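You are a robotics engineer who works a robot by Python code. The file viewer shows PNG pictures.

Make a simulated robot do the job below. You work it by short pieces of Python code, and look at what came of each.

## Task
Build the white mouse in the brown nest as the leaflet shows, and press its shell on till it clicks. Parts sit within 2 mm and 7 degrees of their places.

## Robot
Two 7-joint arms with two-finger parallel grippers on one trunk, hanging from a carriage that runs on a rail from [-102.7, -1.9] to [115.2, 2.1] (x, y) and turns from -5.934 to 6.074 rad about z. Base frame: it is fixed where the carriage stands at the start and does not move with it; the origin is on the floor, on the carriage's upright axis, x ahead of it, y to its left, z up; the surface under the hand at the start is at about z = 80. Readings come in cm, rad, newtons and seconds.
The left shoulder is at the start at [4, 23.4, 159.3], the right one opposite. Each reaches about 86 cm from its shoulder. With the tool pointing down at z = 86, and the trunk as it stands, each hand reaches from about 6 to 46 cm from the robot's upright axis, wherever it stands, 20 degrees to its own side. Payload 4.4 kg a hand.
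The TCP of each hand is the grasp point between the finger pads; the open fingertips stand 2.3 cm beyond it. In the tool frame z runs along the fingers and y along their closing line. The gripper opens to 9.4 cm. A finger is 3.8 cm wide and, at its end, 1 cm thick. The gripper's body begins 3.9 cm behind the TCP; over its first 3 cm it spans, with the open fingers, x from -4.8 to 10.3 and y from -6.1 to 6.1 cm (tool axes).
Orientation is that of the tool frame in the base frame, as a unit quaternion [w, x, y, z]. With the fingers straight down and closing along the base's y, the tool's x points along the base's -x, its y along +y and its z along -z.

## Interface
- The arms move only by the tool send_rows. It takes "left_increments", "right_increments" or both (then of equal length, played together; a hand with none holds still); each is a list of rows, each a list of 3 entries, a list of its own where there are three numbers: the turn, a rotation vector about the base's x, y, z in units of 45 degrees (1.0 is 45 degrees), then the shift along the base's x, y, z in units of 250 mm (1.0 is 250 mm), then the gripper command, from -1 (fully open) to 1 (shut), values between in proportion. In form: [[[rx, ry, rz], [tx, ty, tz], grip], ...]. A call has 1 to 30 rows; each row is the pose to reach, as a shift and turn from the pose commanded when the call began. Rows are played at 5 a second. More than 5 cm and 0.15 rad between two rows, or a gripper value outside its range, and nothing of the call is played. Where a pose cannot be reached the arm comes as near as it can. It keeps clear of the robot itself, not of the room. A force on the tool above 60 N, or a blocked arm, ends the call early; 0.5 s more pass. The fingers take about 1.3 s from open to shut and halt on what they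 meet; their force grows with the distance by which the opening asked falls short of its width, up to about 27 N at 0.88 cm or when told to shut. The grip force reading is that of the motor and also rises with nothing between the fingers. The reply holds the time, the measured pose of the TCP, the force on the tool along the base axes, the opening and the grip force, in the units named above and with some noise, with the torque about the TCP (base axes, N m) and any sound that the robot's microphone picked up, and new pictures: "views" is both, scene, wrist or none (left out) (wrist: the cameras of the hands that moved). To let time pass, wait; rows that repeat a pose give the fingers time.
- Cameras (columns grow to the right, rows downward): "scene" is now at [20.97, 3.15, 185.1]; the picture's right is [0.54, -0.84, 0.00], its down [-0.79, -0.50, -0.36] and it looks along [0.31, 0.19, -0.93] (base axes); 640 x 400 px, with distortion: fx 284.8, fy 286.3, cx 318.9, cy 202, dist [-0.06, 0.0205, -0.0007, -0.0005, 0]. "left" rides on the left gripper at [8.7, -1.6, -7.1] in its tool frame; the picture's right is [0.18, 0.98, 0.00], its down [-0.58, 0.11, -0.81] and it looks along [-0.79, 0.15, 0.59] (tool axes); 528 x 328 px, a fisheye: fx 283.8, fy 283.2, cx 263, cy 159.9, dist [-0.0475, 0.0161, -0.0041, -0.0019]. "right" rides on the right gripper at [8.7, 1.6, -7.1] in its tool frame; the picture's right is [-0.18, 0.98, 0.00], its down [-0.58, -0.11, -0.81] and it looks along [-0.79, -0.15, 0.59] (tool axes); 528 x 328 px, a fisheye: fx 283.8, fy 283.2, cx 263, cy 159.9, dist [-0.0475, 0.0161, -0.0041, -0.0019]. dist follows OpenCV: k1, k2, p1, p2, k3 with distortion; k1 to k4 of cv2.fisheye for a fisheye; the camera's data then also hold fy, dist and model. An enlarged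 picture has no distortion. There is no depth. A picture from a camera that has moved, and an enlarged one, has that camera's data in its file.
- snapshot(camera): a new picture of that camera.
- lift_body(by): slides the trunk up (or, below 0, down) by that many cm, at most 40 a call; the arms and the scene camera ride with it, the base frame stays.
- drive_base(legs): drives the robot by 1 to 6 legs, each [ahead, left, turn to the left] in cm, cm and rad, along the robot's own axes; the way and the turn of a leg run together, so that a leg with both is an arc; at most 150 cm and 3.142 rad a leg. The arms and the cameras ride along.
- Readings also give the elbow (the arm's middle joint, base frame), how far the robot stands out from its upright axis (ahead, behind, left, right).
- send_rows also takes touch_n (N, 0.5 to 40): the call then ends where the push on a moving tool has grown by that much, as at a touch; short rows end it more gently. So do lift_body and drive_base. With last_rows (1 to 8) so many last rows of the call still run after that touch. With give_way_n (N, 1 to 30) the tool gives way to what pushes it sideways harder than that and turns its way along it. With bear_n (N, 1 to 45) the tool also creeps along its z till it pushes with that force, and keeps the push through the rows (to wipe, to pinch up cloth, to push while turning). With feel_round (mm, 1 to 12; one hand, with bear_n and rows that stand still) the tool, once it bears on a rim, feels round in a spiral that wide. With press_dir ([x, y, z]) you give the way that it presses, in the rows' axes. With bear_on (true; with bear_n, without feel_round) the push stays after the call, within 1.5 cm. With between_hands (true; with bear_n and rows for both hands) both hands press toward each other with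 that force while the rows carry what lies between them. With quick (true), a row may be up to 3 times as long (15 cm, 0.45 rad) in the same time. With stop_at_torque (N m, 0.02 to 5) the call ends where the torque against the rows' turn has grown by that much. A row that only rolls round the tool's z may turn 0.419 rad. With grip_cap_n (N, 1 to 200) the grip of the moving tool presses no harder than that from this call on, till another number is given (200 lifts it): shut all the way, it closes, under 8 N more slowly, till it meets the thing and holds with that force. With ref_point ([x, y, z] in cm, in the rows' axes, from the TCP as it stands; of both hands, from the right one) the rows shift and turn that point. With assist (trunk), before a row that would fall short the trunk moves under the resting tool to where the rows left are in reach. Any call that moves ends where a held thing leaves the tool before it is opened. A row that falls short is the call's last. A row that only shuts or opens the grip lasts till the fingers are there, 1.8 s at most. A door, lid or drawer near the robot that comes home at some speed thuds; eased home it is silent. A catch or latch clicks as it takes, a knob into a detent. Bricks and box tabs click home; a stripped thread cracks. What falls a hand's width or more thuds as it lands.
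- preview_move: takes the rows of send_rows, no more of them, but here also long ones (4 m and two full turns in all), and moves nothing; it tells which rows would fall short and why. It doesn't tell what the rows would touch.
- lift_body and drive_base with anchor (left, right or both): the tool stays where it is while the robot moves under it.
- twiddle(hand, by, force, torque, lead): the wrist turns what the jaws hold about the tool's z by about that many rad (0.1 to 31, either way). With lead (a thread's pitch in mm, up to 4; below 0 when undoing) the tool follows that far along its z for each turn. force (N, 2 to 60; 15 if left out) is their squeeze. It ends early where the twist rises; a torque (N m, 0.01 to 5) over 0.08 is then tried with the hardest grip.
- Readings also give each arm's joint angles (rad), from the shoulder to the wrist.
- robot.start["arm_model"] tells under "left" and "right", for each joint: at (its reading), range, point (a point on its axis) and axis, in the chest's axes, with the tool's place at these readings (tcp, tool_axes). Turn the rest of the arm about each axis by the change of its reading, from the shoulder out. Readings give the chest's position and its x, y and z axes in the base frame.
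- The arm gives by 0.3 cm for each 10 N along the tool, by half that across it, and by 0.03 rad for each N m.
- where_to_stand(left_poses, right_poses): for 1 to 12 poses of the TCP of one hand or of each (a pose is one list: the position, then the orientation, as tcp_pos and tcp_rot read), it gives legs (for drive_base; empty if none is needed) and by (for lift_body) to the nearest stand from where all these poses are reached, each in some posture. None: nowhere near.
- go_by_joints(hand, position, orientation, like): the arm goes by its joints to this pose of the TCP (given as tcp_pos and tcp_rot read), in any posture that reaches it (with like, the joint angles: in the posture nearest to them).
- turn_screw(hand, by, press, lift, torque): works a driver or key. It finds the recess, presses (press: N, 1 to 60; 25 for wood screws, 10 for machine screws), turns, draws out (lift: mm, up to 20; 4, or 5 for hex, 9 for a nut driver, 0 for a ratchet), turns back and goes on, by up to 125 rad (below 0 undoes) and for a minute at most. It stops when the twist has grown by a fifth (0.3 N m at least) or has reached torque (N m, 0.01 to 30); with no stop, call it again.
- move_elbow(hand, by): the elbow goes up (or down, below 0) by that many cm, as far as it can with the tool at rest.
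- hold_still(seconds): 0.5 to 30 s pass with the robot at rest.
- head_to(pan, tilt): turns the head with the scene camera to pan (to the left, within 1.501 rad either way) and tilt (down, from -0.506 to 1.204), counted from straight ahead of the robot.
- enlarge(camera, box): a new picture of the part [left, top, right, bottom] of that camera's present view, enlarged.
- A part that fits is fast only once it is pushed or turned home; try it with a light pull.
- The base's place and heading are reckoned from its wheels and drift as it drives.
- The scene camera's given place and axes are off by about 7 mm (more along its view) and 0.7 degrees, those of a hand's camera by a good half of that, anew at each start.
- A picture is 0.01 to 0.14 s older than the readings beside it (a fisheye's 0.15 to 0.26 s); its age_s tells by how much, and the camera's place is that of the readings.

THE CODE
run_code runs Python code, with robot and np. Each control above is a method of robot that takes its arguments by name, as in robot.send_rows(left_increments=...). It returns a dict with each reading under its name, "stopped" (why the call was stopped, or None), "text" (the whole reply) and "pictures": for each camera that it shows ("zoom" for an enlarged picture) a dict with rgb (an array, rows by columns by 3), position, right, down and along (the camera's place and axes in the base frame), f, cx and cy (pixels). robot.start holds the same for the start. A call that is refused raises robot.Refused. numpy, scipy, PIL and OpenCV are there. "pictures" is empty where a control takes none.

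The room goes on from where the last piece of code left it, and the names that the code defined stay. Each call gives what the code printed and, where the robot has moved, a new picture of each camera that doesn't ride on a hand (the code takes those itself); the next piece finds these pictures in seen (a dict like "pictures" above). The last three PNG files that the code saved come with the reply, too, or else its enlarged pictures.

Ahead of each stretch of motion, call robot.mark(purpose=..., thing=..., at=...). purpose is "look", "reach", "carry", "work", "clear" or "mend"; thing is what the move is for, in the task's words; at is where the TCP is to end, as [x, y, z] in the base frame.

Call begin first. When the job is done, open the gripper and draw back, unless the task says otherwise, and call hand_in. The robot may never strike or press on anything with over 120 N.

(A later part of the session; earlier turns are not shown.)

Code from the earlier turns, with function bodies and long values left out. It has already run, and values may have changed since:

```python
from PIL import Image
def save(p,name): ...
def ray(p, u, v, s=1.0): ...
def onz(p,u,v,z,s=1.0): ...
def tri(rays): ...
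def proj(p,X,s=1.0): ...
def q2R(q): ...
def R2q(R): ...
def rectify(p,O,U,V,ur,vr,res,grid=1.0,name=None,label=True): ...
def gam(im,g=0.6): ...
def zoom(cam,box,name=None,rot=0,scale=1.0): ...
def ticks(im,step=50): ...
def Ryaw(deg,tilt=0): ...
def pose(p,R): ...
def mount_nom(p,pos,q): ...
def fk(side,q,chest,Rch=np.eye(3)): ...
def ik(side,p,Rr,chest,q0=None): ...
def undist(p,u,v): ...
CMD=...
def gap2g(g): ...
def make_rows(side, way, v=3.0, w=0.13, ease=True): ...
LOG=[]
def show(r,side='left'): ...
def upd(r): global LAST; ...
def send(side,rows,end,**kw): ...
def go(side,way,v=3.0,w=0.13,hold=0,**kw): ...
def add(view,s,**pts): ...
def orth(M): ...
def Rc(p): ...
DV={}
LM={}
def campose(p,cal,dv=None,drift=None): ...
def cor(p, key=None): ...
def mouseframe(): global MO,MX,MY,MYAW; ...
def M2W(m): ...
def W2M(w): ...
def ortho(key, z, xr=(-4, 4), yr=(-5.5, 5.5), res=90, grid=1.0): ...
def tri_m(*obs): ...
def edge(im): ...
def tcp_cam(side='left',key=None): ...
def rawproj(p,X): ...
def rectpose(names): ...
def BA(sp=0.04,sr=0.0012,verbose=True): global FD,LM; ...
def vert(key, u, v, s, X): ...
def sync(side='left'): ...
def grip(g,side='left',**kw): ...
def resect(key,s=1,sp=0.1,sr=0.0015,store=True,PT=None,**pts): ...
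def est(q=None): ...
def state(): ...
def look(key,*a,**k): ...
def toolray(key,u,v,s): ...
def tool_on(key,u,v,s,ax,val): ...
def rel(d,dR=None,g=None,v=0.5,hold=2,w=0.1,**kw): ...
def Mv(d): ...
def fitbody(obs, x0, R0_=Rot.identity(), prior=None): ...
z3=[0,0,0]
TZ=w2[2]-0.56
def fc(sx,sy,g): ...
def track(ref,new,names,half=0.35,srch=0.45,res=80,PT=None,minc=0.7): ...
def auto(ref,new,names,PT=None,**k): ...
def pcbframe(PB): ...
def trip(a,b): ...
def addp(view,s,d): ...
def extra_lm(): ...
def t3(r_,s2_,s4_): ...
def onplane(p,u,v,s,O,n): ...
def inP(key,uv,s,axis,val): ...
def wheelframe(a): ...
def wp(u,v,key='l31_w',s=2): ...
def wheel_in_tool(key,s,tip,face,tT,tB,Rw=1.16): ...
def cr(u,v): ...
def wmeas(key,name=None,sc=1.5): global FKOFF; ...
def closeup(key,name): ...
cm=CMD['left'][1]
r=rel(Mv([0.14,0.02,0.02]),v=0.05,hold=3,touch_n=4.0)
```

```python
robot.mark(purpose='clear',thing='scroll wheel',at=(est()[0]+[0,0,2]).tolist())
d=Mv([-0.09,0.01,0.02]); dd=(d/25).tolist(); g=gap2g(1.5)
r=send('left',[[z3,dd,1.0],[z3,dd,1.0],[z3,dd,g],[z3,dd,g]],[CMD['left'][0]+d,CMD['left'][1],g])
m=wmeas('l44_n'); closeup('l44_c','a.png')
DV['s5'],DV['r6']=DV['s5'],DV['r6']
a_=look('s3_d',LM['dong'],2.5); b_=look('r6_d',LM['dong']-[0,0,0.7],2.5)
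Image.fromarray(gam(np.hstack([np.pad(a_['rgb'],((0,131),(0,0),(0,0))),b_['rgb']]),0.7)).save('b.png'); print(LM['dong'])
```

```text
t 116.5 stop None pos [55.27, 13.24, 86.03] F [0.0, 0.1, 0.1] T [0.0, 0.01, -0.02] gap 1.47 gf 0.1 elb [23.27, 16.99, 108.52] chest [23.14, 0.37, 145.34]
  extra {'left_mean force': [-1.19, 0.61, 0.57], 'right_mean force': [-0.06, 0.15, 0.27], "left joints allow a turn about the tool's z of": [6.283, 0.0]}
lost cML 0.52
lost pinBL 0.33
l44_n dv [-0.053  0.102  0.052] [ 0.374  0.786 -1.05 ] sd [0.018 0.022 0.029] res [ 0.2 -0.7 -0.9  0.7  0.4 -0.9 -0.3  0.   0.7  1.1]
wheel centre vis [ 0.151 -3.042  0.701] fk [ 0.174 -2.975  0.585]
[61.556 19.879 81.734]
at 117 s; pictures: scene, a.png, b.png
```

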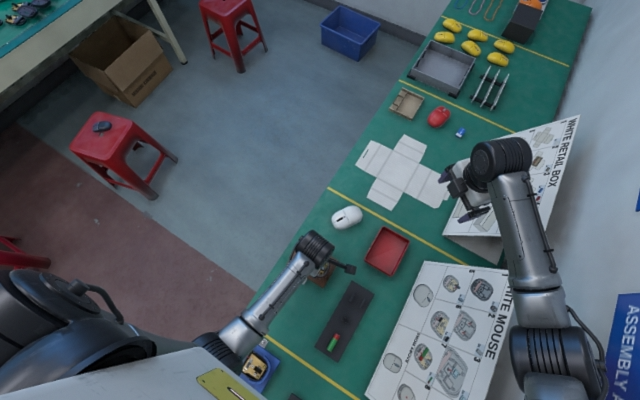

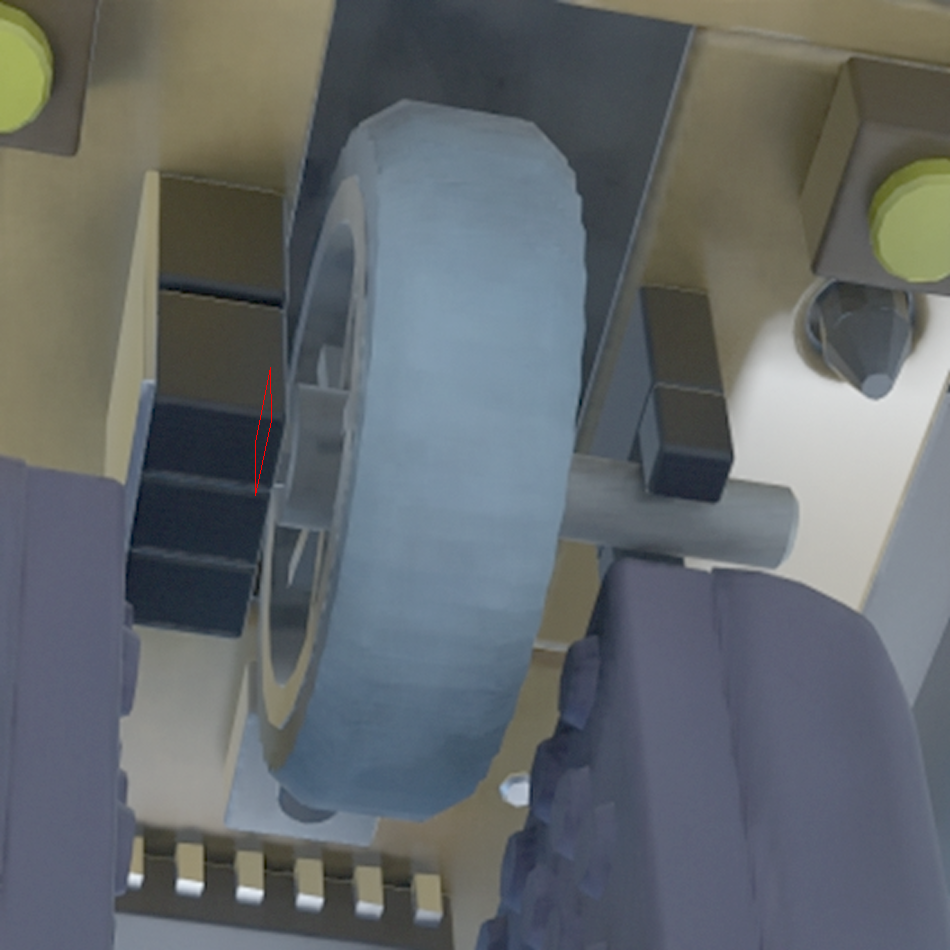

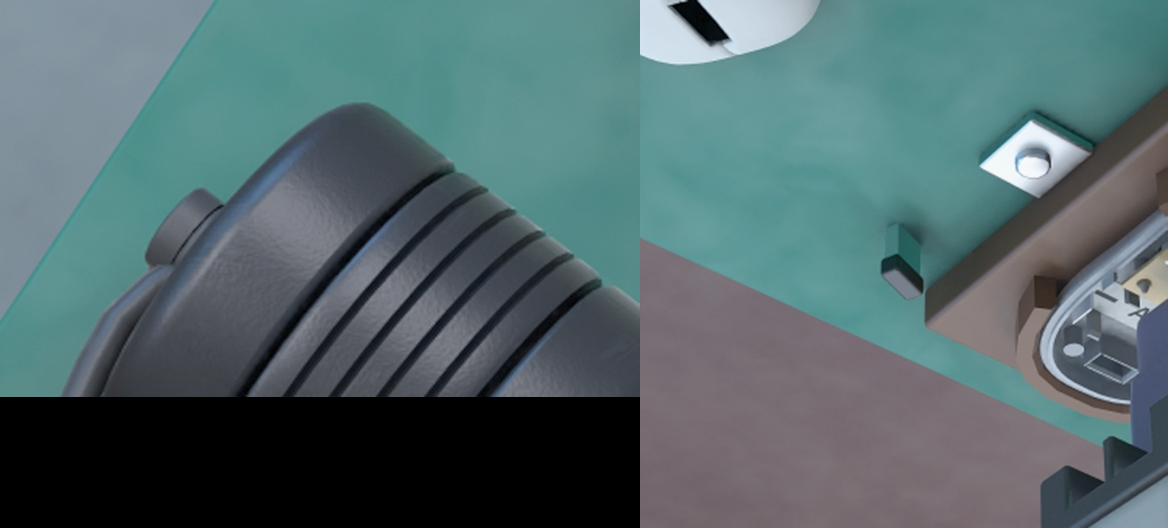

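```python
zt=LM['dong'][2]
Ds=np.array([onz(cor('s_nest'),*uv,zt,2) for uv in [(444,8),(460,24),(411,63),(395,46)]]); Dr=np.array([onz(cor('r2_f3'),*uv,zt,2) for uv in [(21,902),(46,893),(103,941),(78,955)]])
for D in (Ds,Dr):
    d=D[0]+D[1]-D[2]-D[3]; print(D.mean(0),np.degrees(np.arctan2(d[1],d[0])),np.linalg.norm(D-np.roll(D,1,0),axis=1))
d=(Ds+Dr); d=d[0]+d[1]-d[2]-d[3]; yd=np.degrees(np.arctan2(d[1],d[0])); dc=LM['dong'].copy()
CMD['left'][0]=est()[0]; CMD['left'][1]=tcp_cam('left','l44_n')[1]
Rg=Ryaw(yd); tgt=dc-Rg.apply([0.8,0,0])+[0,0,2.3+1.0]
robot.mark(purpose='reach',thing='USB receiver',at=(tgt-[0,0,1.38]).tolist())
p,Rr_,g0=CMD['left']
r=go('left',[(p+[0,0,1.5],Rr_,g0),(p+[1,1,2.5],Ryaw(75),g0),(tgt+[0,0,2],Rg,g0),(tgt,Rg,g0)],v=1.2,w=0.145,hold=4)
FKOFF=np.array([0.05,-0.02,0.05]); P,R=state()
look('l45_d',dc-[0.5,0,0.5],3.2,'a.png',1.6); look('r7_45',M2W([3,1.5,0.5]),7,'b.png',2)
```

```text
[61.513 19.849 81.734] -17.390165083030876 [1.442 0.518 1.456 0.535]
[61.574 19.899 81.734] -17.05109248173868 [1.432 0.413 1.335 0.488]
t 120.8 stop None pos [62.22, 19.57, 85.09] F [-1.0, 0.2, 0.1] T [-0.03, -0.02, 0.03] gap 1.47 gf 0.2 elb [34.16, 33.71, 109.71] chest [23.14, 0.37, 145.3]
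  extra {'left_mean force': [0.1, -0.14, -0.26], 'right_mean force': [-0.14, 0.03, -0.03], "left joints allow a turn about the tool's z of": [4.189, -2.443]}
fk [62.422 19.719 85.216] -cmd [0.102 0.076 0.183] rot mrad [ 1.8 -3.7  2.1] | cam-fk [-0.123 -0.042 -0.186] [-1.6  2.5 -4.6] read-fk [-0.202 -0.149 -0.126]
at 121 s; pictures: scene, a.png, b.png
```

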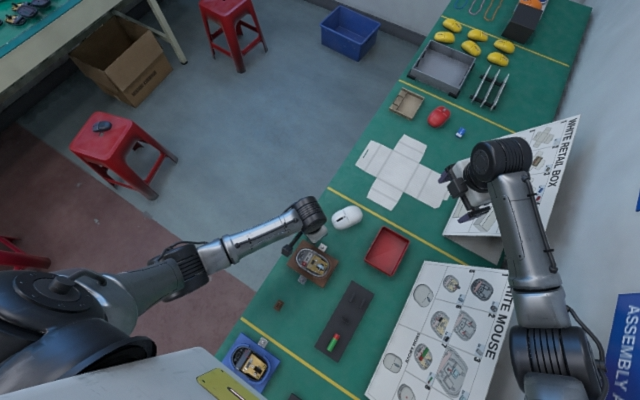

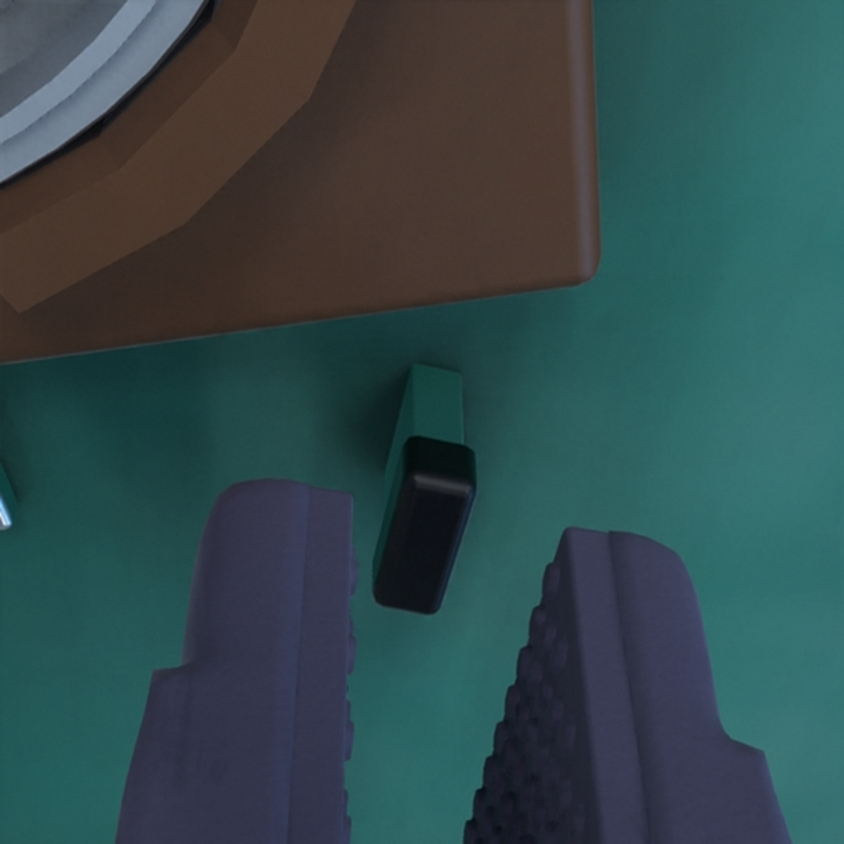

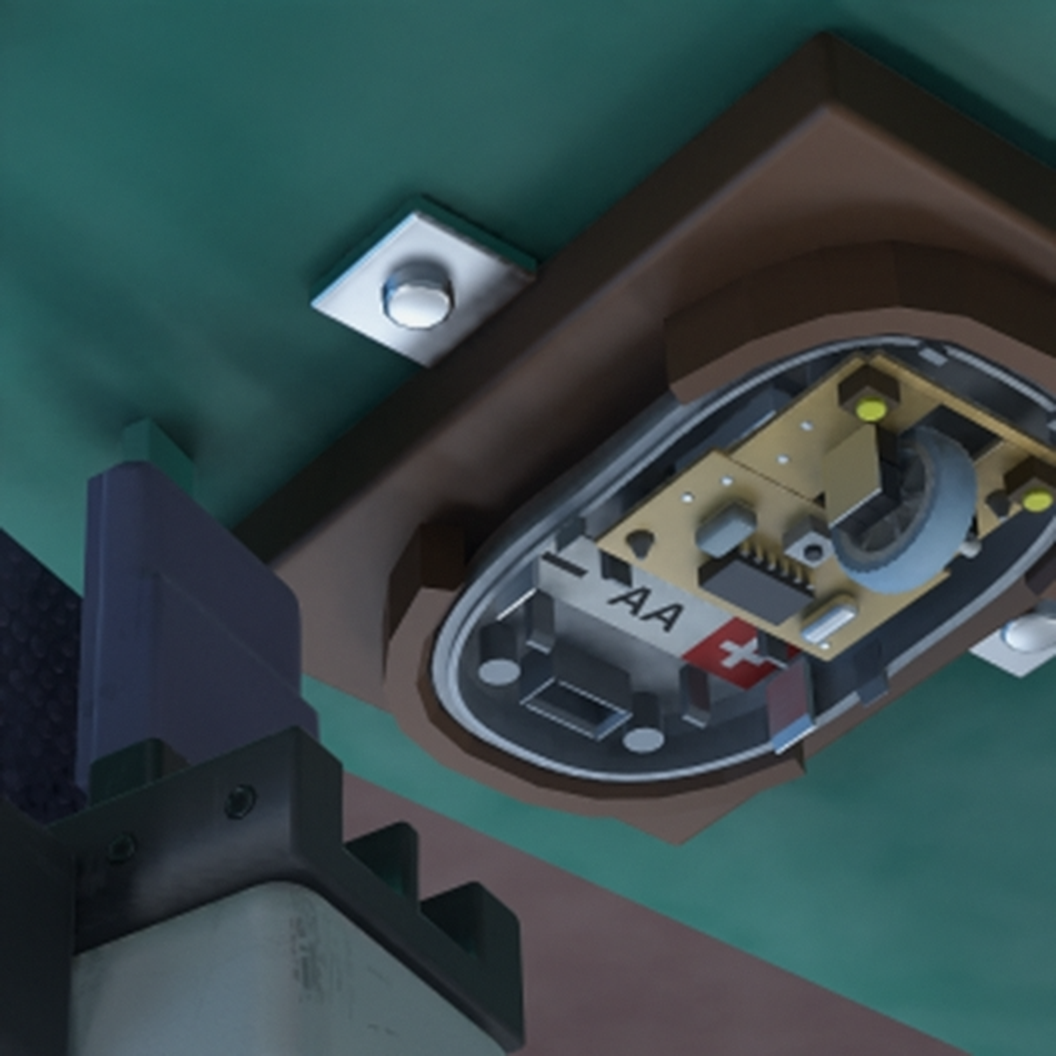

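```python
P,R=resect('l45_d',1.6,nBL=(20,313),dong=(424,548),tLB=(8,530)); print(P,'fk err',P-est()[0]); FKOFF=FKOFF+P-est()[0]
zt=P[2]-TZ
b1,b2,b3=[tool_on('l45_d',*uv,1.6,2,zt) for uv in [(412,363),(462,372),(385,470)]]; print(b1,b2,b3)
T4=np.array([tool_on('l45_d',*uv,1.6,2,P[2]-dc[2]) for uv in [(408,474),(477,484),(438,615),(374,604)]]); print(T4,T4.mean(0))
ct=T4.mean(0); DW=P+R.apply([(b1[0]+b2[0])/2-0.6,(b1[1]+b2[1])/2,zt]); print(DW)
r=rel(R.apply([0,ct[1],ct[2]-1.96]),v=0.3,hold=4)
P,R=state(); print(R.inv().apply(DW-P))
look('l46_d',dc-[0.5,0,0.5],3.2,'a.png',1.6)
```

```text
l45_d dv [-0.089  0.007  0.087] [1.846 1.57  1.134] sd [0.024 0.02  0.036] res [-2.7  1.6  1.4  0.6  1.7 -2.5]
[62.2   19.706 85.102] fk err [-0.222 -0.012 -0.115]
[ 1.304 -0.267  5.113] [1.3   0.19  5.113] [ 0.179 -0.322  5.113]
[[ 1.364 -0.315  3.368]
 [ 1.374  0.261  3.368]
 [-0.022  0.211  3.368]
 [-0.003 -0.375  3.368]] [ 0.678 -0.054  3.368]
[61.516 19.889 79.989]
t 122.9 stop None pos [62.36, 19.64, 83.64] F [-0.2, 0.1, 0.4] T [-0.05, 0.02, -0.01] gap 1.47 gf 0.0 elb [34.52, 33.11, 109.57] chest [23.14, 0.37, 145.3]
  extra {'left_mean force': [0.02, -0.13, -0.13], 'right_mean force': [0.15, 0.31, 0.22], "left joints allow a turn about the tool's z of": [4.189, -2.443]}
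fk [62.33  19.603 83.625] -cmd [ 0.027  0.009 -0.001] rot mrad [ 0.7 -3.3  2. ] | cam-fk [-0.018 -0.003 -0.048] [ 1.1  3.4 -2. ] read-fk [0.03  0.037 0.015]
[0.873 0.028 3.634]
at 123 s; pictures: scene, a.png
```

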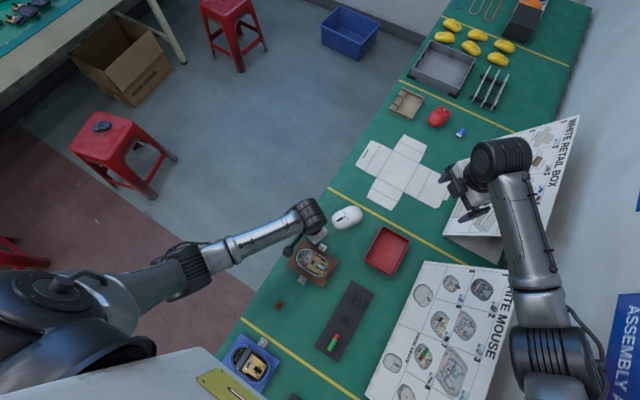

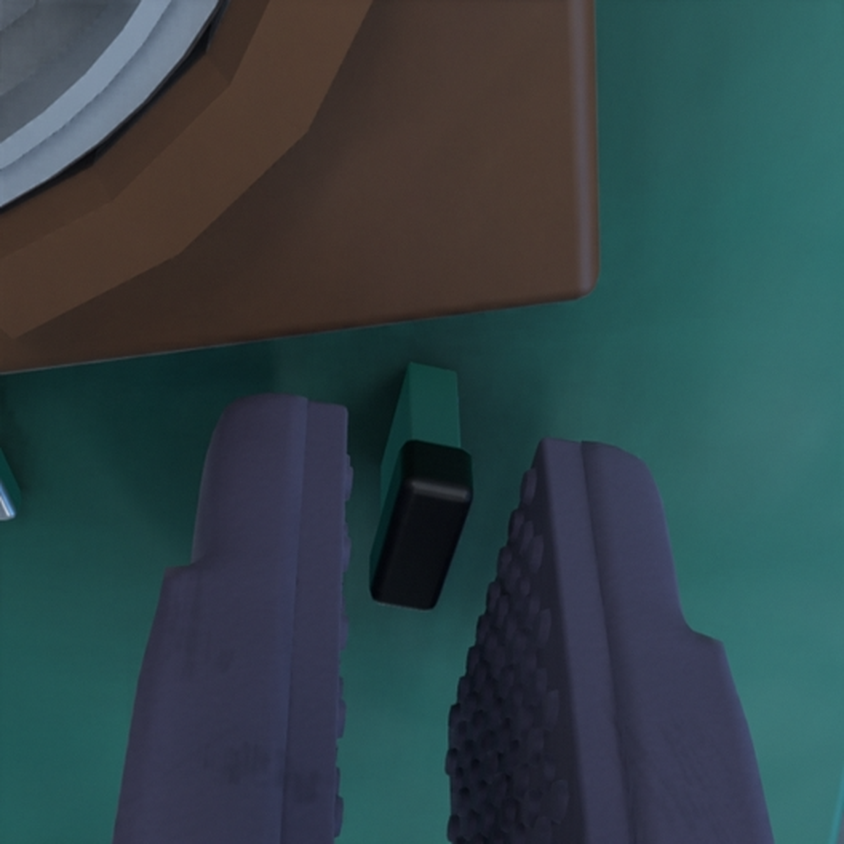

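```python
r=send('left',[[z3,z3,1.0]]*2,[CMD['left'][0],CMD['left'][1],1.0],grip_cap_n=12)
P,R=state()
look('l47_d',dc-[0.5,0,0.5],2.4,'a.png',1.4)
```

```text
t 124.5 stop None pos [62.36, 19.65, 83.64] F [-1.3, 0.2, 0.2] T [0.0, 0.0, -0.03] gap 0.58 gf 11.7 elb [34.52, 33.11, 109.57] chest [23.14, 0.37, 145.3]
  extra {'left_mean force': [-0.02, -0.02, 0.08], 'right_mean force': [-0.06, -0.12, 0.1], "left joints allow a turn about the tool's z of": [4.189, -2.443]}
fk [62.33  19.603 83.625] -cmd [ 0.027  0.009 -0.001] rot mrad [ 0.7 -3.3  2. ] | cam-fk [-0.019  0.007 -0.049] [ 1.2  3.5 -2. ] read-fk [0.03  0.047 0.015]
at 125 s; pictures: scene, a.png
```

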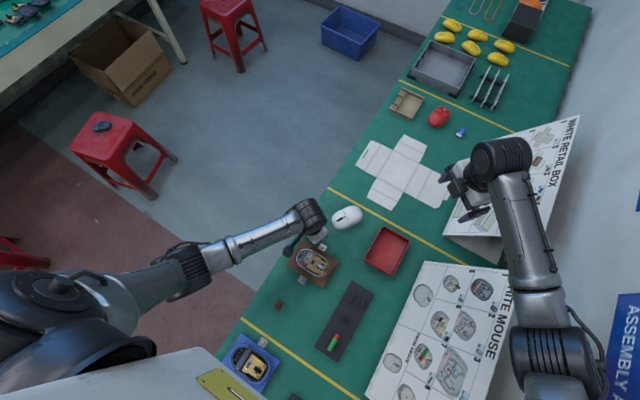

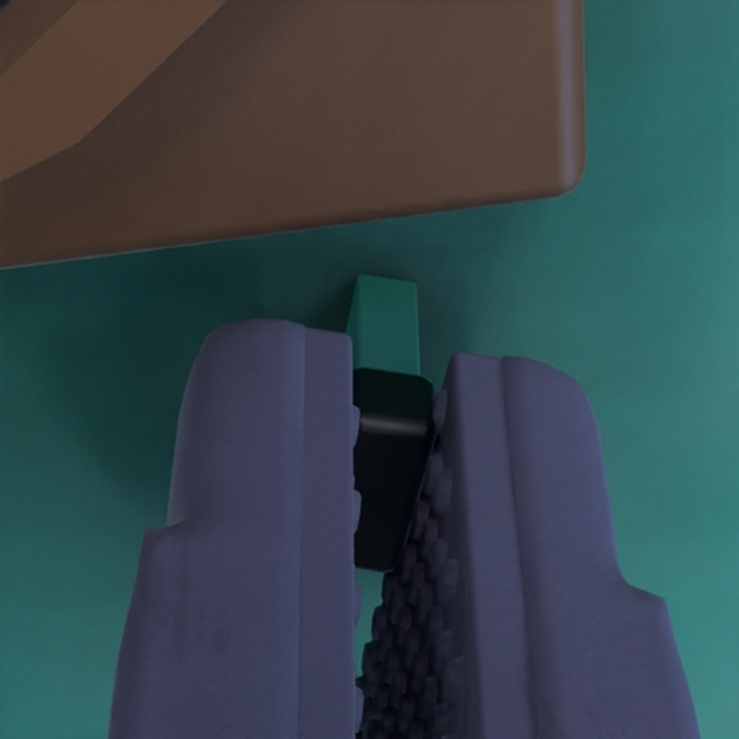

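```python
b1,b2=[tool_on('l47_d',*uv,1.4,2,3.635) for uv in [(358,273),(417,282)]]; t1,t2=[tool_on('l47_d',*uv,1.4,2,1.89) for uv in [(400,427),(375,571)]]; print(b1,b2,t1,t2)
DT=np.array([(t1[0]+t2[0])/2,(b1[1]+b2[1])/2,3.635]); print(DT)
sock=W2M(np.mean([LM[k] for k in('dLB','dLF','dRB','dRF')],0)); print(sock)
Rp=Ryaw(MYAW); tgt=M2W([sock[0],sock[1],1.2])-Rp.apply(DT)
robot.mark(purpose='carry',thing='USB receiver',at=(tgt-[0,0,1.2]).tolist())
p,Rr_,_=CMD['left']
r=go('left',[(p+[0.1,0,3.2],Rr_,1),(p+[-0.8,-0.1,4.1],Ryaw(-12),1),(tgt+[0.2,0,1.1],Rp,1),(tgt,Rp,1)],v=1.0,hold=4)
P,R=state()
look('l48_d',M2W([0,3,1]),3.6,'a.png',2); look('r7_48',M2W([0,3,1]),4.5,'b.png',1.8)
```

```text
[ 1.453 -0.226  3.635] [1.458 0.226 3.635] [1.471 0.055 1.89 ] [0.114 0.147 1.89 ]
[0.793 0.    3.635]
[-0.006  3.805  0.784]
t 128.0 stop None pos [55.76, 18.32, 86.61] F [0.1, -0.1, 0.8] T [0.0, -0.02, -0.02] gap 0.58 gf 11.7 elb [27.09, 33.33, 108.76] chest [23.14, 0.37, 145.3]
  extra {'left_mean force': [0.14, -0.1, -0.07], 'right_mean force': [-0.05, 0.08, -0.08], "left joints allow a turn about the tool's z of": [4.887, -1.745]}
fk [55.608 18.283 86.613] -cmd [-0.077 -0.083  0.038] rot mrad [-2.  -1.  -0.3] | cam-fk [0.154 0.176 0.029] [ 0.2 -0.8 -2. ] read-fk [ 0.152  0.037 -0.003]
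at 128 s; pictures: scene, a.png, b.png
```

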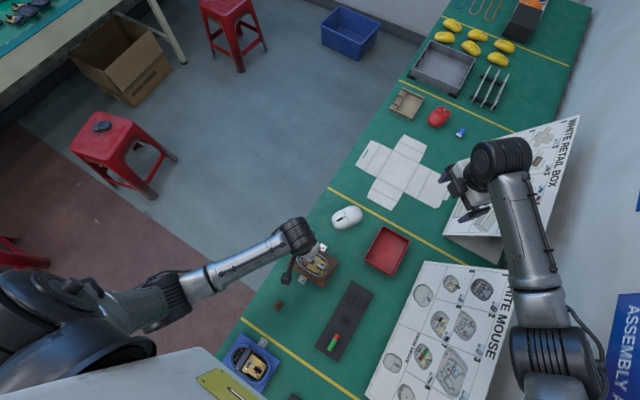

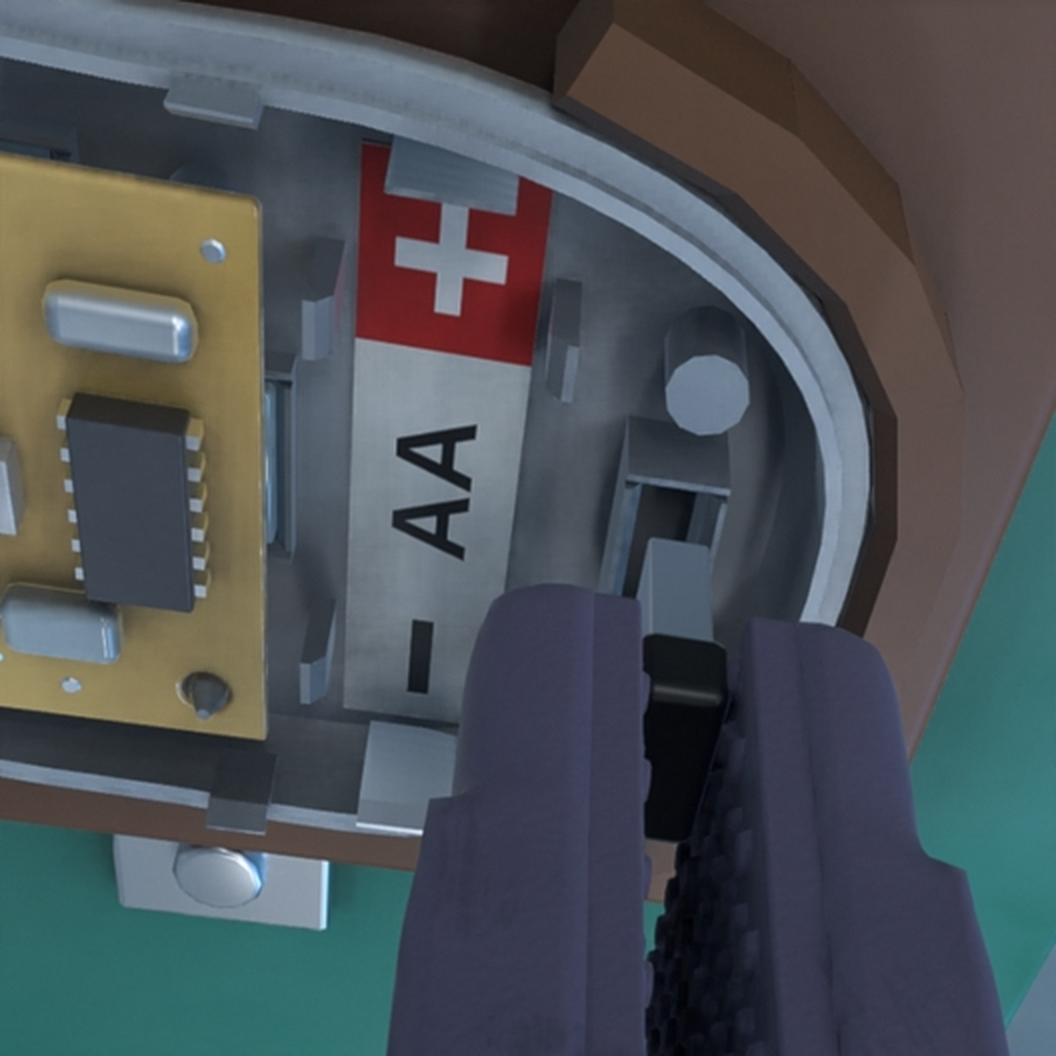

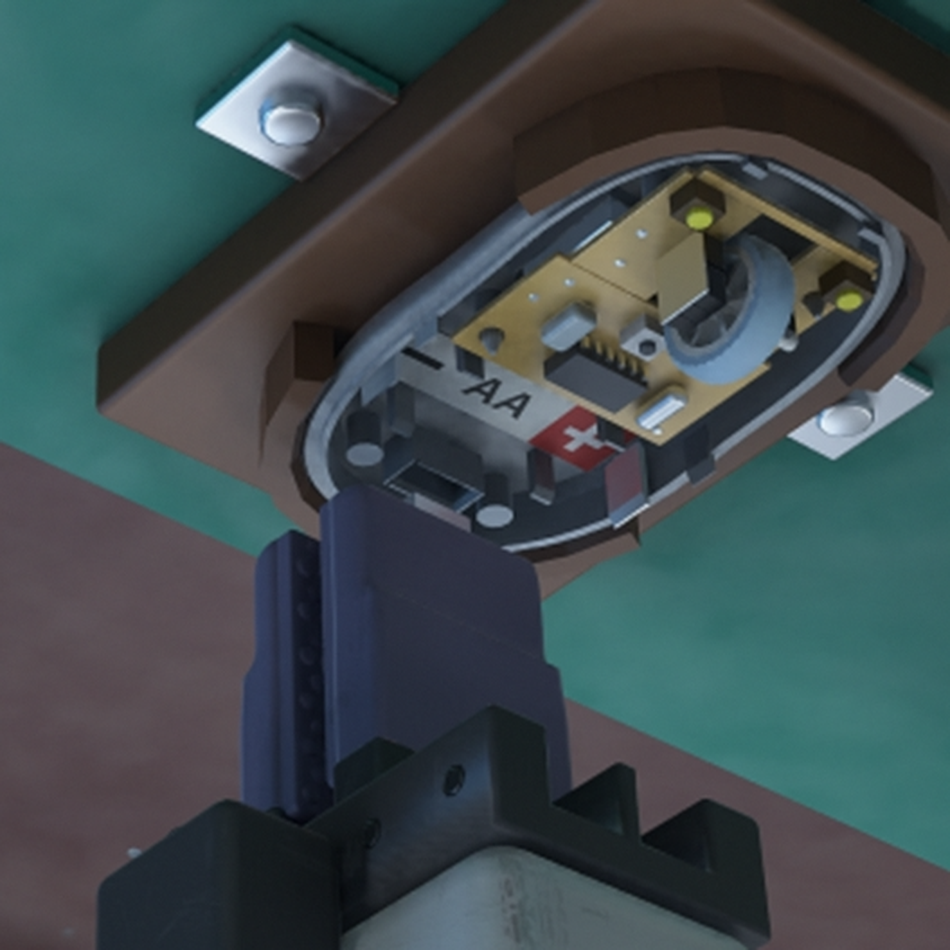

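```python
P,R=resect('l48_d',2,plus=(451,260),minus=(420,656),rF=(356,337),rB=(531,366),bossR=(707,394),pinBL=(203,714),dRF=(620,478),dRB=(731,492))
print('fk err',P-est()[0],(R*Ryaw(MYAW).inv()).as_rotvec()*1e3); FKOFF=FKOFF+P-est()[0]
for n,uv in dict(nBR=(613,23),tLB=(326,928),tLF=(119,906)).items(): print(n,W2M(onz(cor('l48_d'),*uv,LM[n][2],2))-W2M(LM[n]))
print('plug',W2M(P+R.apply(DT)),[tool_on('l48_d',*uv,2,2,3.635) for uv in [(649,537),(710,545)]])
auto('r2_nest','r7_48',['plus','minus','bossL','bossR','dLF','rB'],half=0.35)
print(tri_m(('l48_d',649,537,2),('r7_48',471,519,1.8)),W2M(onz(cor('r7_48'),415,492,(P+R.apply(DT))[2],1.8)),W2M(onz(cor('r7_48'),471,519,(P+R.apply(DT))[2],1.8)))
```

```text
l48_d dv [-0.008 -0.038 -0.029] [ 0.005  0.068 -1.632] sd [0.022 0.02  0.03 ] res [ 0.9  0.9 -1.1  0.3  0.2  0.1 -0.2 -0.4  0.3  1.7 -1.3 -0.8  2.2 -0.9 -1.2 -1.1]
fk err [ 0.149  0.123 -0.   ] [-1.863 -1.73  -3.954]
nBR [0.013 0.033 0.   ]
tLB [0.026 0.003 0.   ]
tLF [ 0.073 -0.058  0.   ]
plug [0.073 3.84  1.237] [array([ 1.447, -0.228,  3.635]), array([1.463, 0.227, 3.635])]
r7_48 dv [-0.076 -0.014 -0.046] [-0.746  0.304 -0.552] sd [0.075 0.077 0.078] res [-0.8  0.1  3.4  1.  -0.2 -0.8 -1.3 -0.3 -0.4 -0.2 -0.7  0.2]
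(array([-0.61 ,  3.606,  1.271]), array([0.006, 0.006])) [0.569 3.625 1.237] [-0.643  3.634  1.237]
at 128 s; pictures: none, as the robot has not moved
```

```python
DT[0]=0.85
def dmeas(key,name=None):
    global FKOFF
    look(key,M2W([0,3,1]),3.6,name,1.5)
    P,R=auto('l48_d',key,['plus','rF','rB','bossR','pinBL','minus'],half=0.3,minc=0.8)
    m=W2M(P+R.apply(DT)); print('plug vis',m,'fk err',P-est()[0]); FKOFF=FKOFF+P-est()[0]; return m
cm=CMD['left'][1]
r=rel(Mv([-0.01,-0.035,-0.38]),v=0.15,hold=3); m=dmeas('l49_d')
e=np.array([sock[0]-m[0],sock[1]-m[1]]); print(e)
if np.abs(e).max()<0.075:
    p=CMD['left'][0]
    r=go('left',[(p+Mv([e[0]*0.8,e[1]*0.8,-0.1]),cm,1),(p+Mv([e[0]*0.8,e[1]*0.8,-m[2]-0.06]),cm,1)],v=0.11,hold=3,touch_n=3)
    if r['stopped']: CMD['left'][1]=cm
    m=dmeas('l50_d','a.png')
```

```text
t 129.5 stop None pos [55.58, 18.32, 86.17] F [0.2, 1.0, 0.1] T [0.02, 0.01, 0.01] gap 0.58 gf 11.9 elb [27.27, 33.1, 108.9] chest [23.14, 0.37, 145.3]
  extra {'left_mean force': [0.26, -0.06, -0.03], 'right_mean force': [-0.21, -0.48, 0.14], "left joints allow a turn about the tool's z of": [4.887, -1.745]}
l49_d dv [ 0.055 -0.079 -0.05 ] [-0.236  0.28  -0.373] sd [0.023 0.02  0.033] res [ 0.2  0.2  0.   0.1 -0.   0.1 -0.   0.3 -0.2  0.5 -0.1 -1.3]
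plug vis [-0.075  3.795  0.846] fk err [-0.029 -0.105  0.016]
[0.07 0.01]
t 132.3 stop None pos [55.83, 18.4, 85.38] F [0.1, -0.7, 1.9] T [-0.02, 0.01, 0.0] gap 0.58 gf 12.0 elb [27.36, 33.15, 108.84] chest [23.15, 0.36, 145.31]
  extra {'left_mean force': [0.47, -0.6, 1.97], 'right_mean force': [0.26, 0.06, 0.28], "left joints allow a turn about the tool's z of": [4.887, -1.745]}
l50_d dv [-0.062  0.063 -0.069] [-0.95   0.832  2.038] sd [0.022 0.019 0.032] res [-0.5  0.2 -0.5  0.5 -0.4  0.1 -0.  -0.5  0.3  3.8  1.4 -4.3]
plug vis [ 0.036  3.811 -0.033] fk err [-0.011 -0.011 -0.005]
at 132 s; pictures: scene, a.png
```

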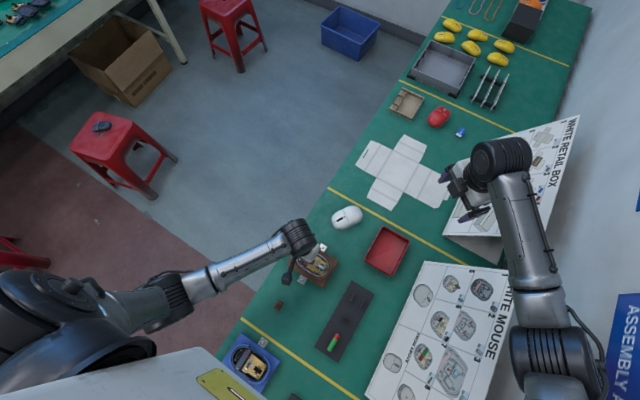

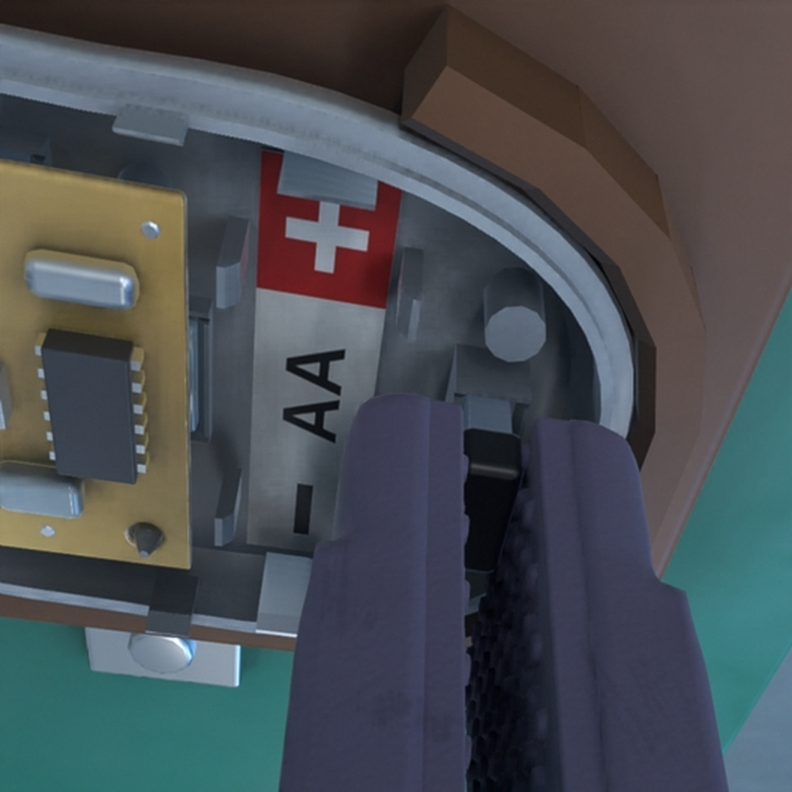

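```python
robot.mark(purpose='clear',thing='USB receiver',at=(est()[0]+[0,0,2]).tolist())
r=grip(gap2g(1.15))
DV['s6']=DV['s5'].copy()
look('s6_bat',[39,-3,81],4,'a.png',1.6)
print('contact R top',tri_m(('l48_d',515,215,2),('l19_n',231,205,2)),tri_m(('l48_d',384,191,2),('l19_n',213,385,2)))
print('contact L: bend B/F',tri_m(('l19_n',892,329,2),('l23_n',782,243,1.6)),tri_m(('l19_n',849,420,2),('l23_n',716,316,1.6)))
print('contact L: top inner B/F',tri_m(('l19_n',911,394,2),('l23_n',815,319,1.6)),tri_m(('l19_n',871,489,2),('l23_n',747,395,1.6)))
print('contact L: top outer B/F',tri_m(('l19_n',932,403,2),('l23_n',831,335,1.6)),tri_m(('l19_n',887,506,2),('l23_n',758,413,1.6)))
print('clip FL: bend',tri_m(('l19_n',748,490,2),('l23_n',626,391,1.6)),'top',tri_m(('l19_n',744,518,2),('l23_n',620,416,1.6)),'low',tri_m(('l19_n',738,438,2),('l23_n',610,334,1.6)))
print('clip BL: top',tri_m(('l19_n',826,307,2),('l23_n',763,236,1.6)),tri_m(('l19_n',829,291,2),('l23_n',768,226,1.6)),'low',tri_m(('l19_n',812,232,2),('l23_n',739,155,1.6)))
```

```text
t 133.1 stop None pos [55.73, 18.45, 85.27] F [-0.2, 0.3, 0.8] T [-0.02, 0.02, -0.02] gap 1.15 gf 0.0 elb [27.36, 33.15, 108.84] chest [23.13, 0.37, 145.3]
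  extra {'left_mean force': [-0.28, -0.18, 2.12], 'right_mean force': [0.0, -0.37, -0.18], "left joints allow a turn about the tool's z of": [4.887, -1.745]}
contact R top (array([-2.435,  2.489,  0.52 ]), array([0.135, 0.135])) (array([-2.562,  1.561,  1.035]), array([0.004, 0.004]))
contact L: bend B/F (array([ 2.638,  2.309, -0.102]), array([0.001, 0.001])) (array([ 2.618,  1.522, -0.134]), array([0.024, 0.024]))
contact L: top inner B/F (array([2.537, 2.386, 1.008]), array([0.002, 0.002])) (array([2.57 , 1.592, 0.994]), array([0.012, 0.012]))
contact L: top outer B/F (array([2.665, 2.387, 1.133]), array([0.025, 0.025])) (array([2.707, 1.53 , 1.106]), array([0.005, 0.005]))
clip FL: bend (array([1.704, 1.235, 0.731]), array([0.002, 0.002])) top (array([1.697, 1.098, 0.908]), array([0.003, 0.003])) low (array([ 1.724,  1.216, -0.059]), array([0.003, 0.003]))
clip BL: top (array([1.726, 2.816, 0.838]), array([0.002, 0.002])) (array([1.706, 2.908, 0.832]), array([0.014, 0.014])) low (array([ 1.737,  2.887, -0.111]), array([0.01, 0.01]))
at 133 s; pictures: scene, a.png
```

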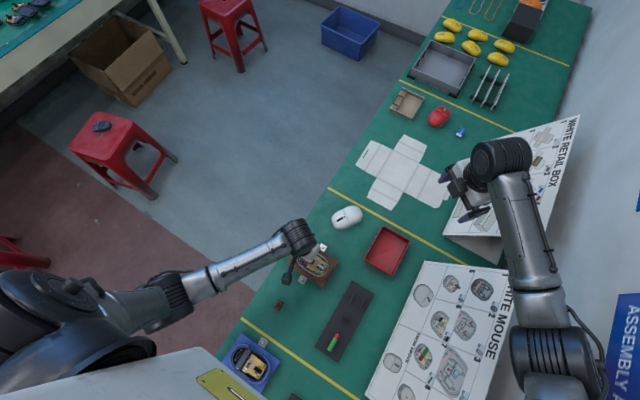

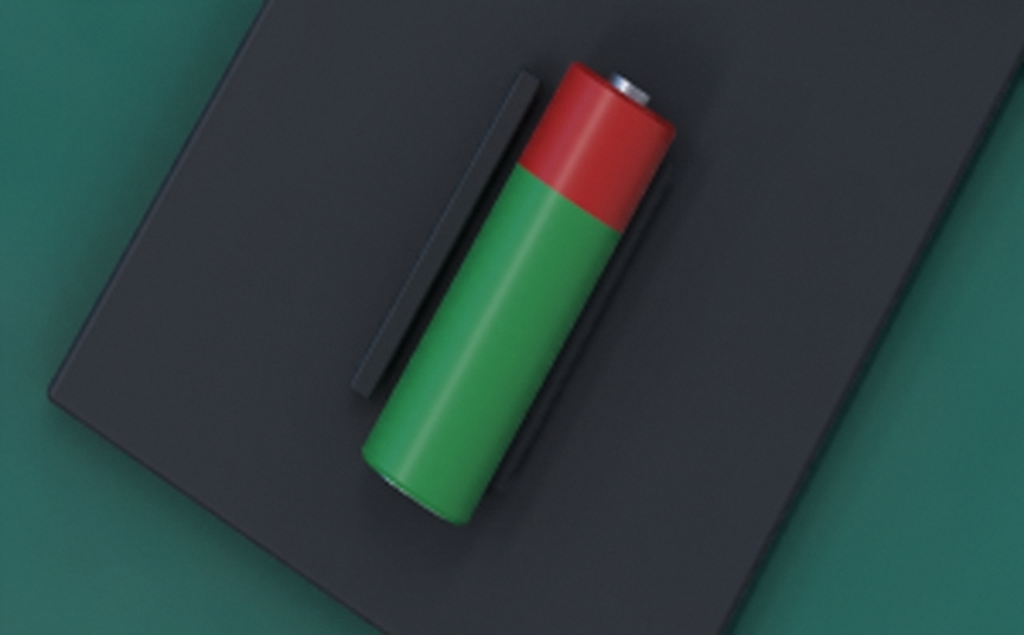

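```python
zb=80.56+0.71
Bq=np.array([onz(cor('s6_bat'),*uv,zb,1.6) for uv in [(573,61),(677,127),(464,527),(361,456)]]); print(Bq,np.linalg.norm(Bq-np.roll(Bq,1,0),axis=1))
print('nub',tri([ray(cor('s6_bat'),633,84,1.6),ray(cor('r_pcb'),791-139,791-662,1.5)]))
bc=Bq.mean(0); d=Bq[0]+Bq[1]-Bq[2]-Bq[3]; yb=np.degrees(np.arctan2(d[1],d[0])); print(bc,yb)
Rg=Ryaw(yb-90); tgt=bc+[0,0,0.71+2.3+0.9]
robot.mark(purpose='reach',thing='battery',at=(tgt-[0,0,1.2]).tolist())
p,Rr_,g0=CMD['left']; g=gap2g(6.2)
r=go('left',[(p+[0,0,1.5],Rr_,g0),(p+[-0.5,-0.3,3.3],Ryaw(-8),g0),(tgt+[1,1.3,3],Rg,g),(tgt,Rg,g)],v=1.7,w=0.145,hold=4)
FKOFF=np.array([-0.05,0.03,0.03]); P,R=state()
look('l51_b',bc,4,'a.png',1.8); look('r7_51',M2W([0,0.5,1]),5.5,'b.png',1.6)
```

```text
[[41.672 -2.157 81.27 ]
 [41.74  -3.552 81.27 ]
 [36.836 -3.678 81.27 ]
 [36.802 -2.292 81.27 ]] [4.872 1.397 4.906 1.386]
nub (array([41.855, -2.859, 81.481]), [np.float64(0.0054303849631077246), np.float64(0.00543038496310815)])
[39.262 -2.919 81.27 ] 1.5262251301465302
t 138.0 stop None pos [39.39, -2.95, 85.3] F [0.4, 0.5, 0.3] T [0.0, -0.01, -0.01] gap 6.24 gf 0.1 elb [29.84, 27.41, 108.03] chest [23.14, 0.37, 145.37]
  extra {'left_mean force': [-0.07, 0.22, -0.1], 'right_mean force': [0.02, -0.01, -0.12], "left joints allow a turn about the tool's z of": [3.84, -2.094]}
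fk [39.381 -2.914 85.283] -cmd [0.119 0.005 0.103] rot mrad [3.  2.  7.5] | cam-fk [ 0.    -0.016 -0.029] [-1.3 -1.5 -2. ] read-fk [ 0.009 -0.036  0.017]
at 138 s; pictures: scene, a.png, b.png
```

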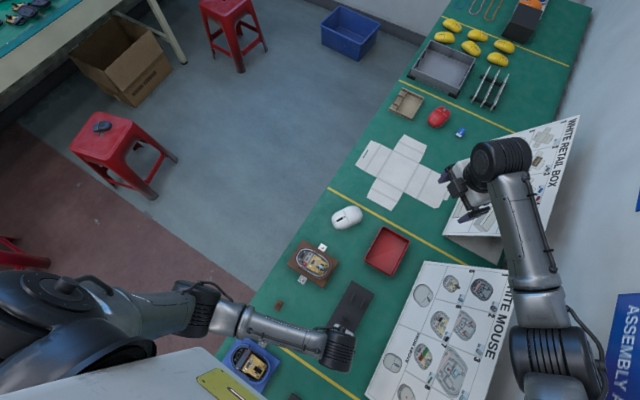

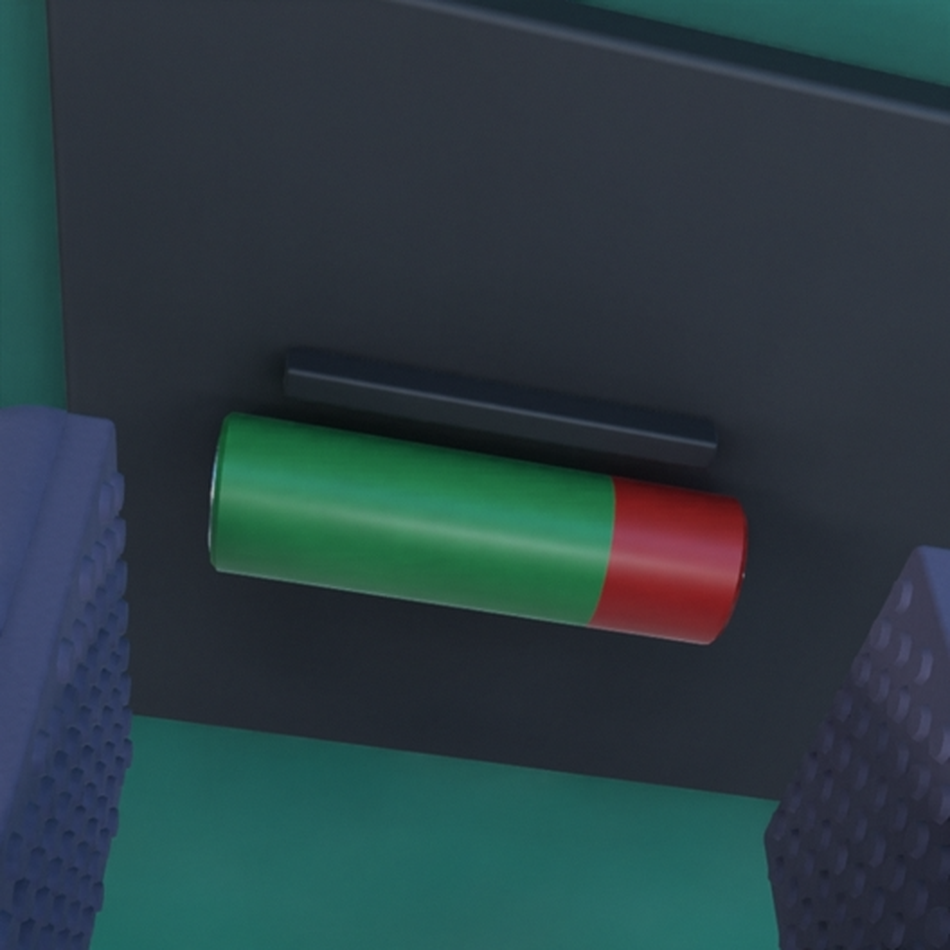

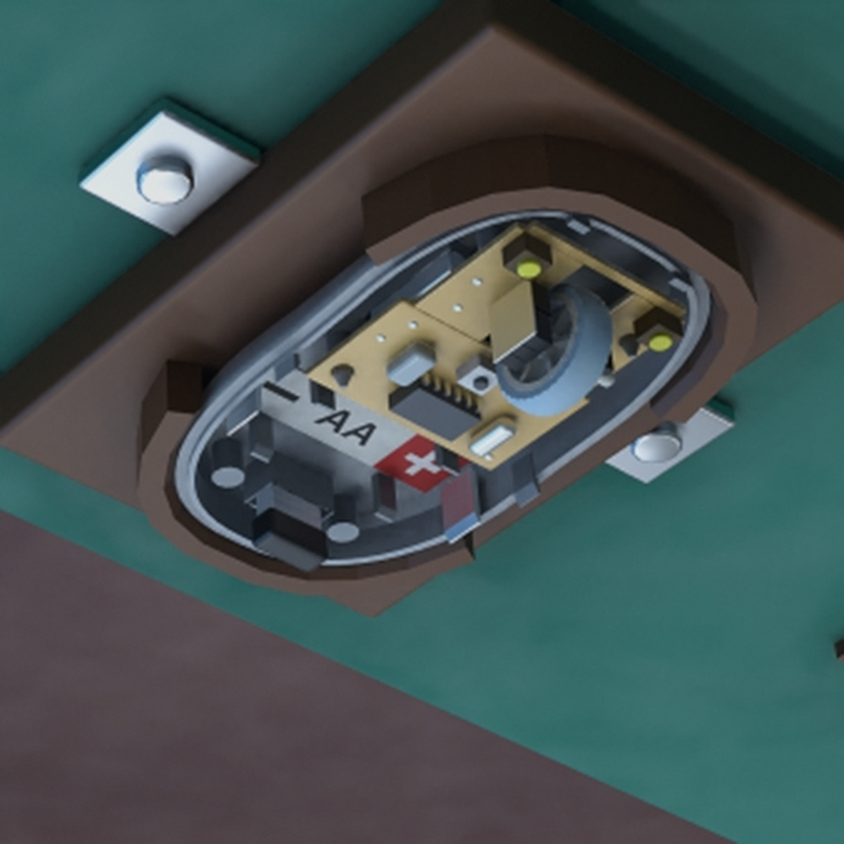

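```python
P,R=tcp_cam('left','l51_b')
A1,e=tri([ray(cor('l51_b'),602,552.3,1.8),ray(cor('s6_bat'),570,198,1.6)]); print(A1,e,R.inv().apply(A1-P))
A2,e=tri([ray(cor('l51_b'),220,492,1.8),ray(cor('s6_bat'),412.5,491.5,1.6)]); print(A2,e,R.inv().apply(A2-P))
za=P[2]-(A1[2]+A2[2])/2
Bm,Bp=tool_on('l51_b',220,492,1.8,2,za),tool_on('l51_b',728,573,1.8,2,za); print(Bm,Bp,np.linalg.norm(Bp-Bm))
o1,d1=toolray('l51_b',613,477,1.8);o2,d2=toolray('l51_b',591,626,1.8); mid=tool_on('l51_b',602,552.3,1.8,2,za)
def ld(o,d,X): n=np.cross(d,[0,1,0]); return abs((X-o)@n)/np.linalg.norm(n)
print('radius',ld(o1,d1,mid),ld(o2,d2,mid))
bt=(Bm+Bp)/2; BW=P+R.apply(bt); FKOFF=FKOFF+P-est()[0]
r=rel(R.apply([0,bt[1],bt[2]-0.71-2.3+0.27]),g=gap2g(5.8),v=0.3,hold=4)
P,R=state(); print(R.inv().apply(BW-P))
```

```text
[40.447 -2.882 81.254] [np.float64(0.037888868068543746), np.float64(0.037888868068530555)] [0.008 1.069 4.   ]
[36.813 -2.99  81.206] [np.float64(0.0008057518670717608), np.float64(0.0008057518670781124)] [ 0.016 -2.567  4.05 ]
[ 0.036 -2.565  4.024] [-0.015  2.398  4.024] 4.963657807895778
radius 0.7032747190960537 0.7083200109341463
t 140.1 stop None pos [39.2, -2.92, 83.91] F [-0.3, -0.6, 0.1] T [-0.01, 0.01, 0.01] gap 5.85 gf 0.0 elb [29.51, 27.1, 107.77] chest [23.14, 0.37, 145.37]
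  extra {'left_mean force': [-0.08, 0.07, -0.1], 'right_mean force': [-0.13, -0.13, -0.15], "left joints allow a turn about the tool's z of": [3.84, -2.094]}
fk [39.254 -2.917 84.038] -cmd [0.076 0.003 0.142] rot mrad [ 0.7  1.  -0.9] | cam-fk [-0.126  0.072  0.064] [ 0.  -0.3 -2.9] read-fk [-0.054 -0.003 -0.128]
[-0.003  0.044  2.808]
at 140 s; pictures: scene
```

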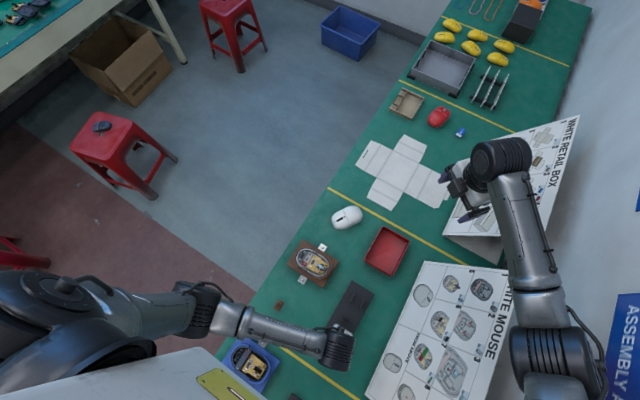

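```python
d=np.array([0.03,0,-0.04]); dd=(d/25).tolist(); g=CMD['left'][2]
r=send('left',[[z3,dd,g],[z3,dd,1.0],[z3,dd,1.0]],[CMD['left'][0]+d,CMD['left'][1],1.0],grip_cap_n=12)
P,R=state(); print(R.inv().apply(BW-P))
look('l52_b',bc,4,'a.png',1.6)
```

```text
t 141.8 stop None pos [39.19, -2.92, 83.89] F [0.8, 0.6, 0.2] T [0.01, -0.02, 0.01] gap 4.85 gf 10.2 elb [29.73, 27.22, 107.87] chest [23.14, 0.37, 145.37]
  extra {'left_mean force': [0.45, 0.07, 0.17], 'right_mean force': [0.19, -0.07, -0.15], "left joints allow a turn about the tool's z of": [3.84, -2.094]}
fk [39.247 -2.852 83.912] -cmd [0.039 0.068 0.056] rot mrad [ 2.6  1.6 -2.6] | cam-fk [ 0.03  -0.002  0.01 ] [-0.6 -1.1 -0.4] read-fk [-0.057 -0.068 -0.022]
[-0.072  0.05   2.681]
at 142 s; pictures: scene, a.png
```

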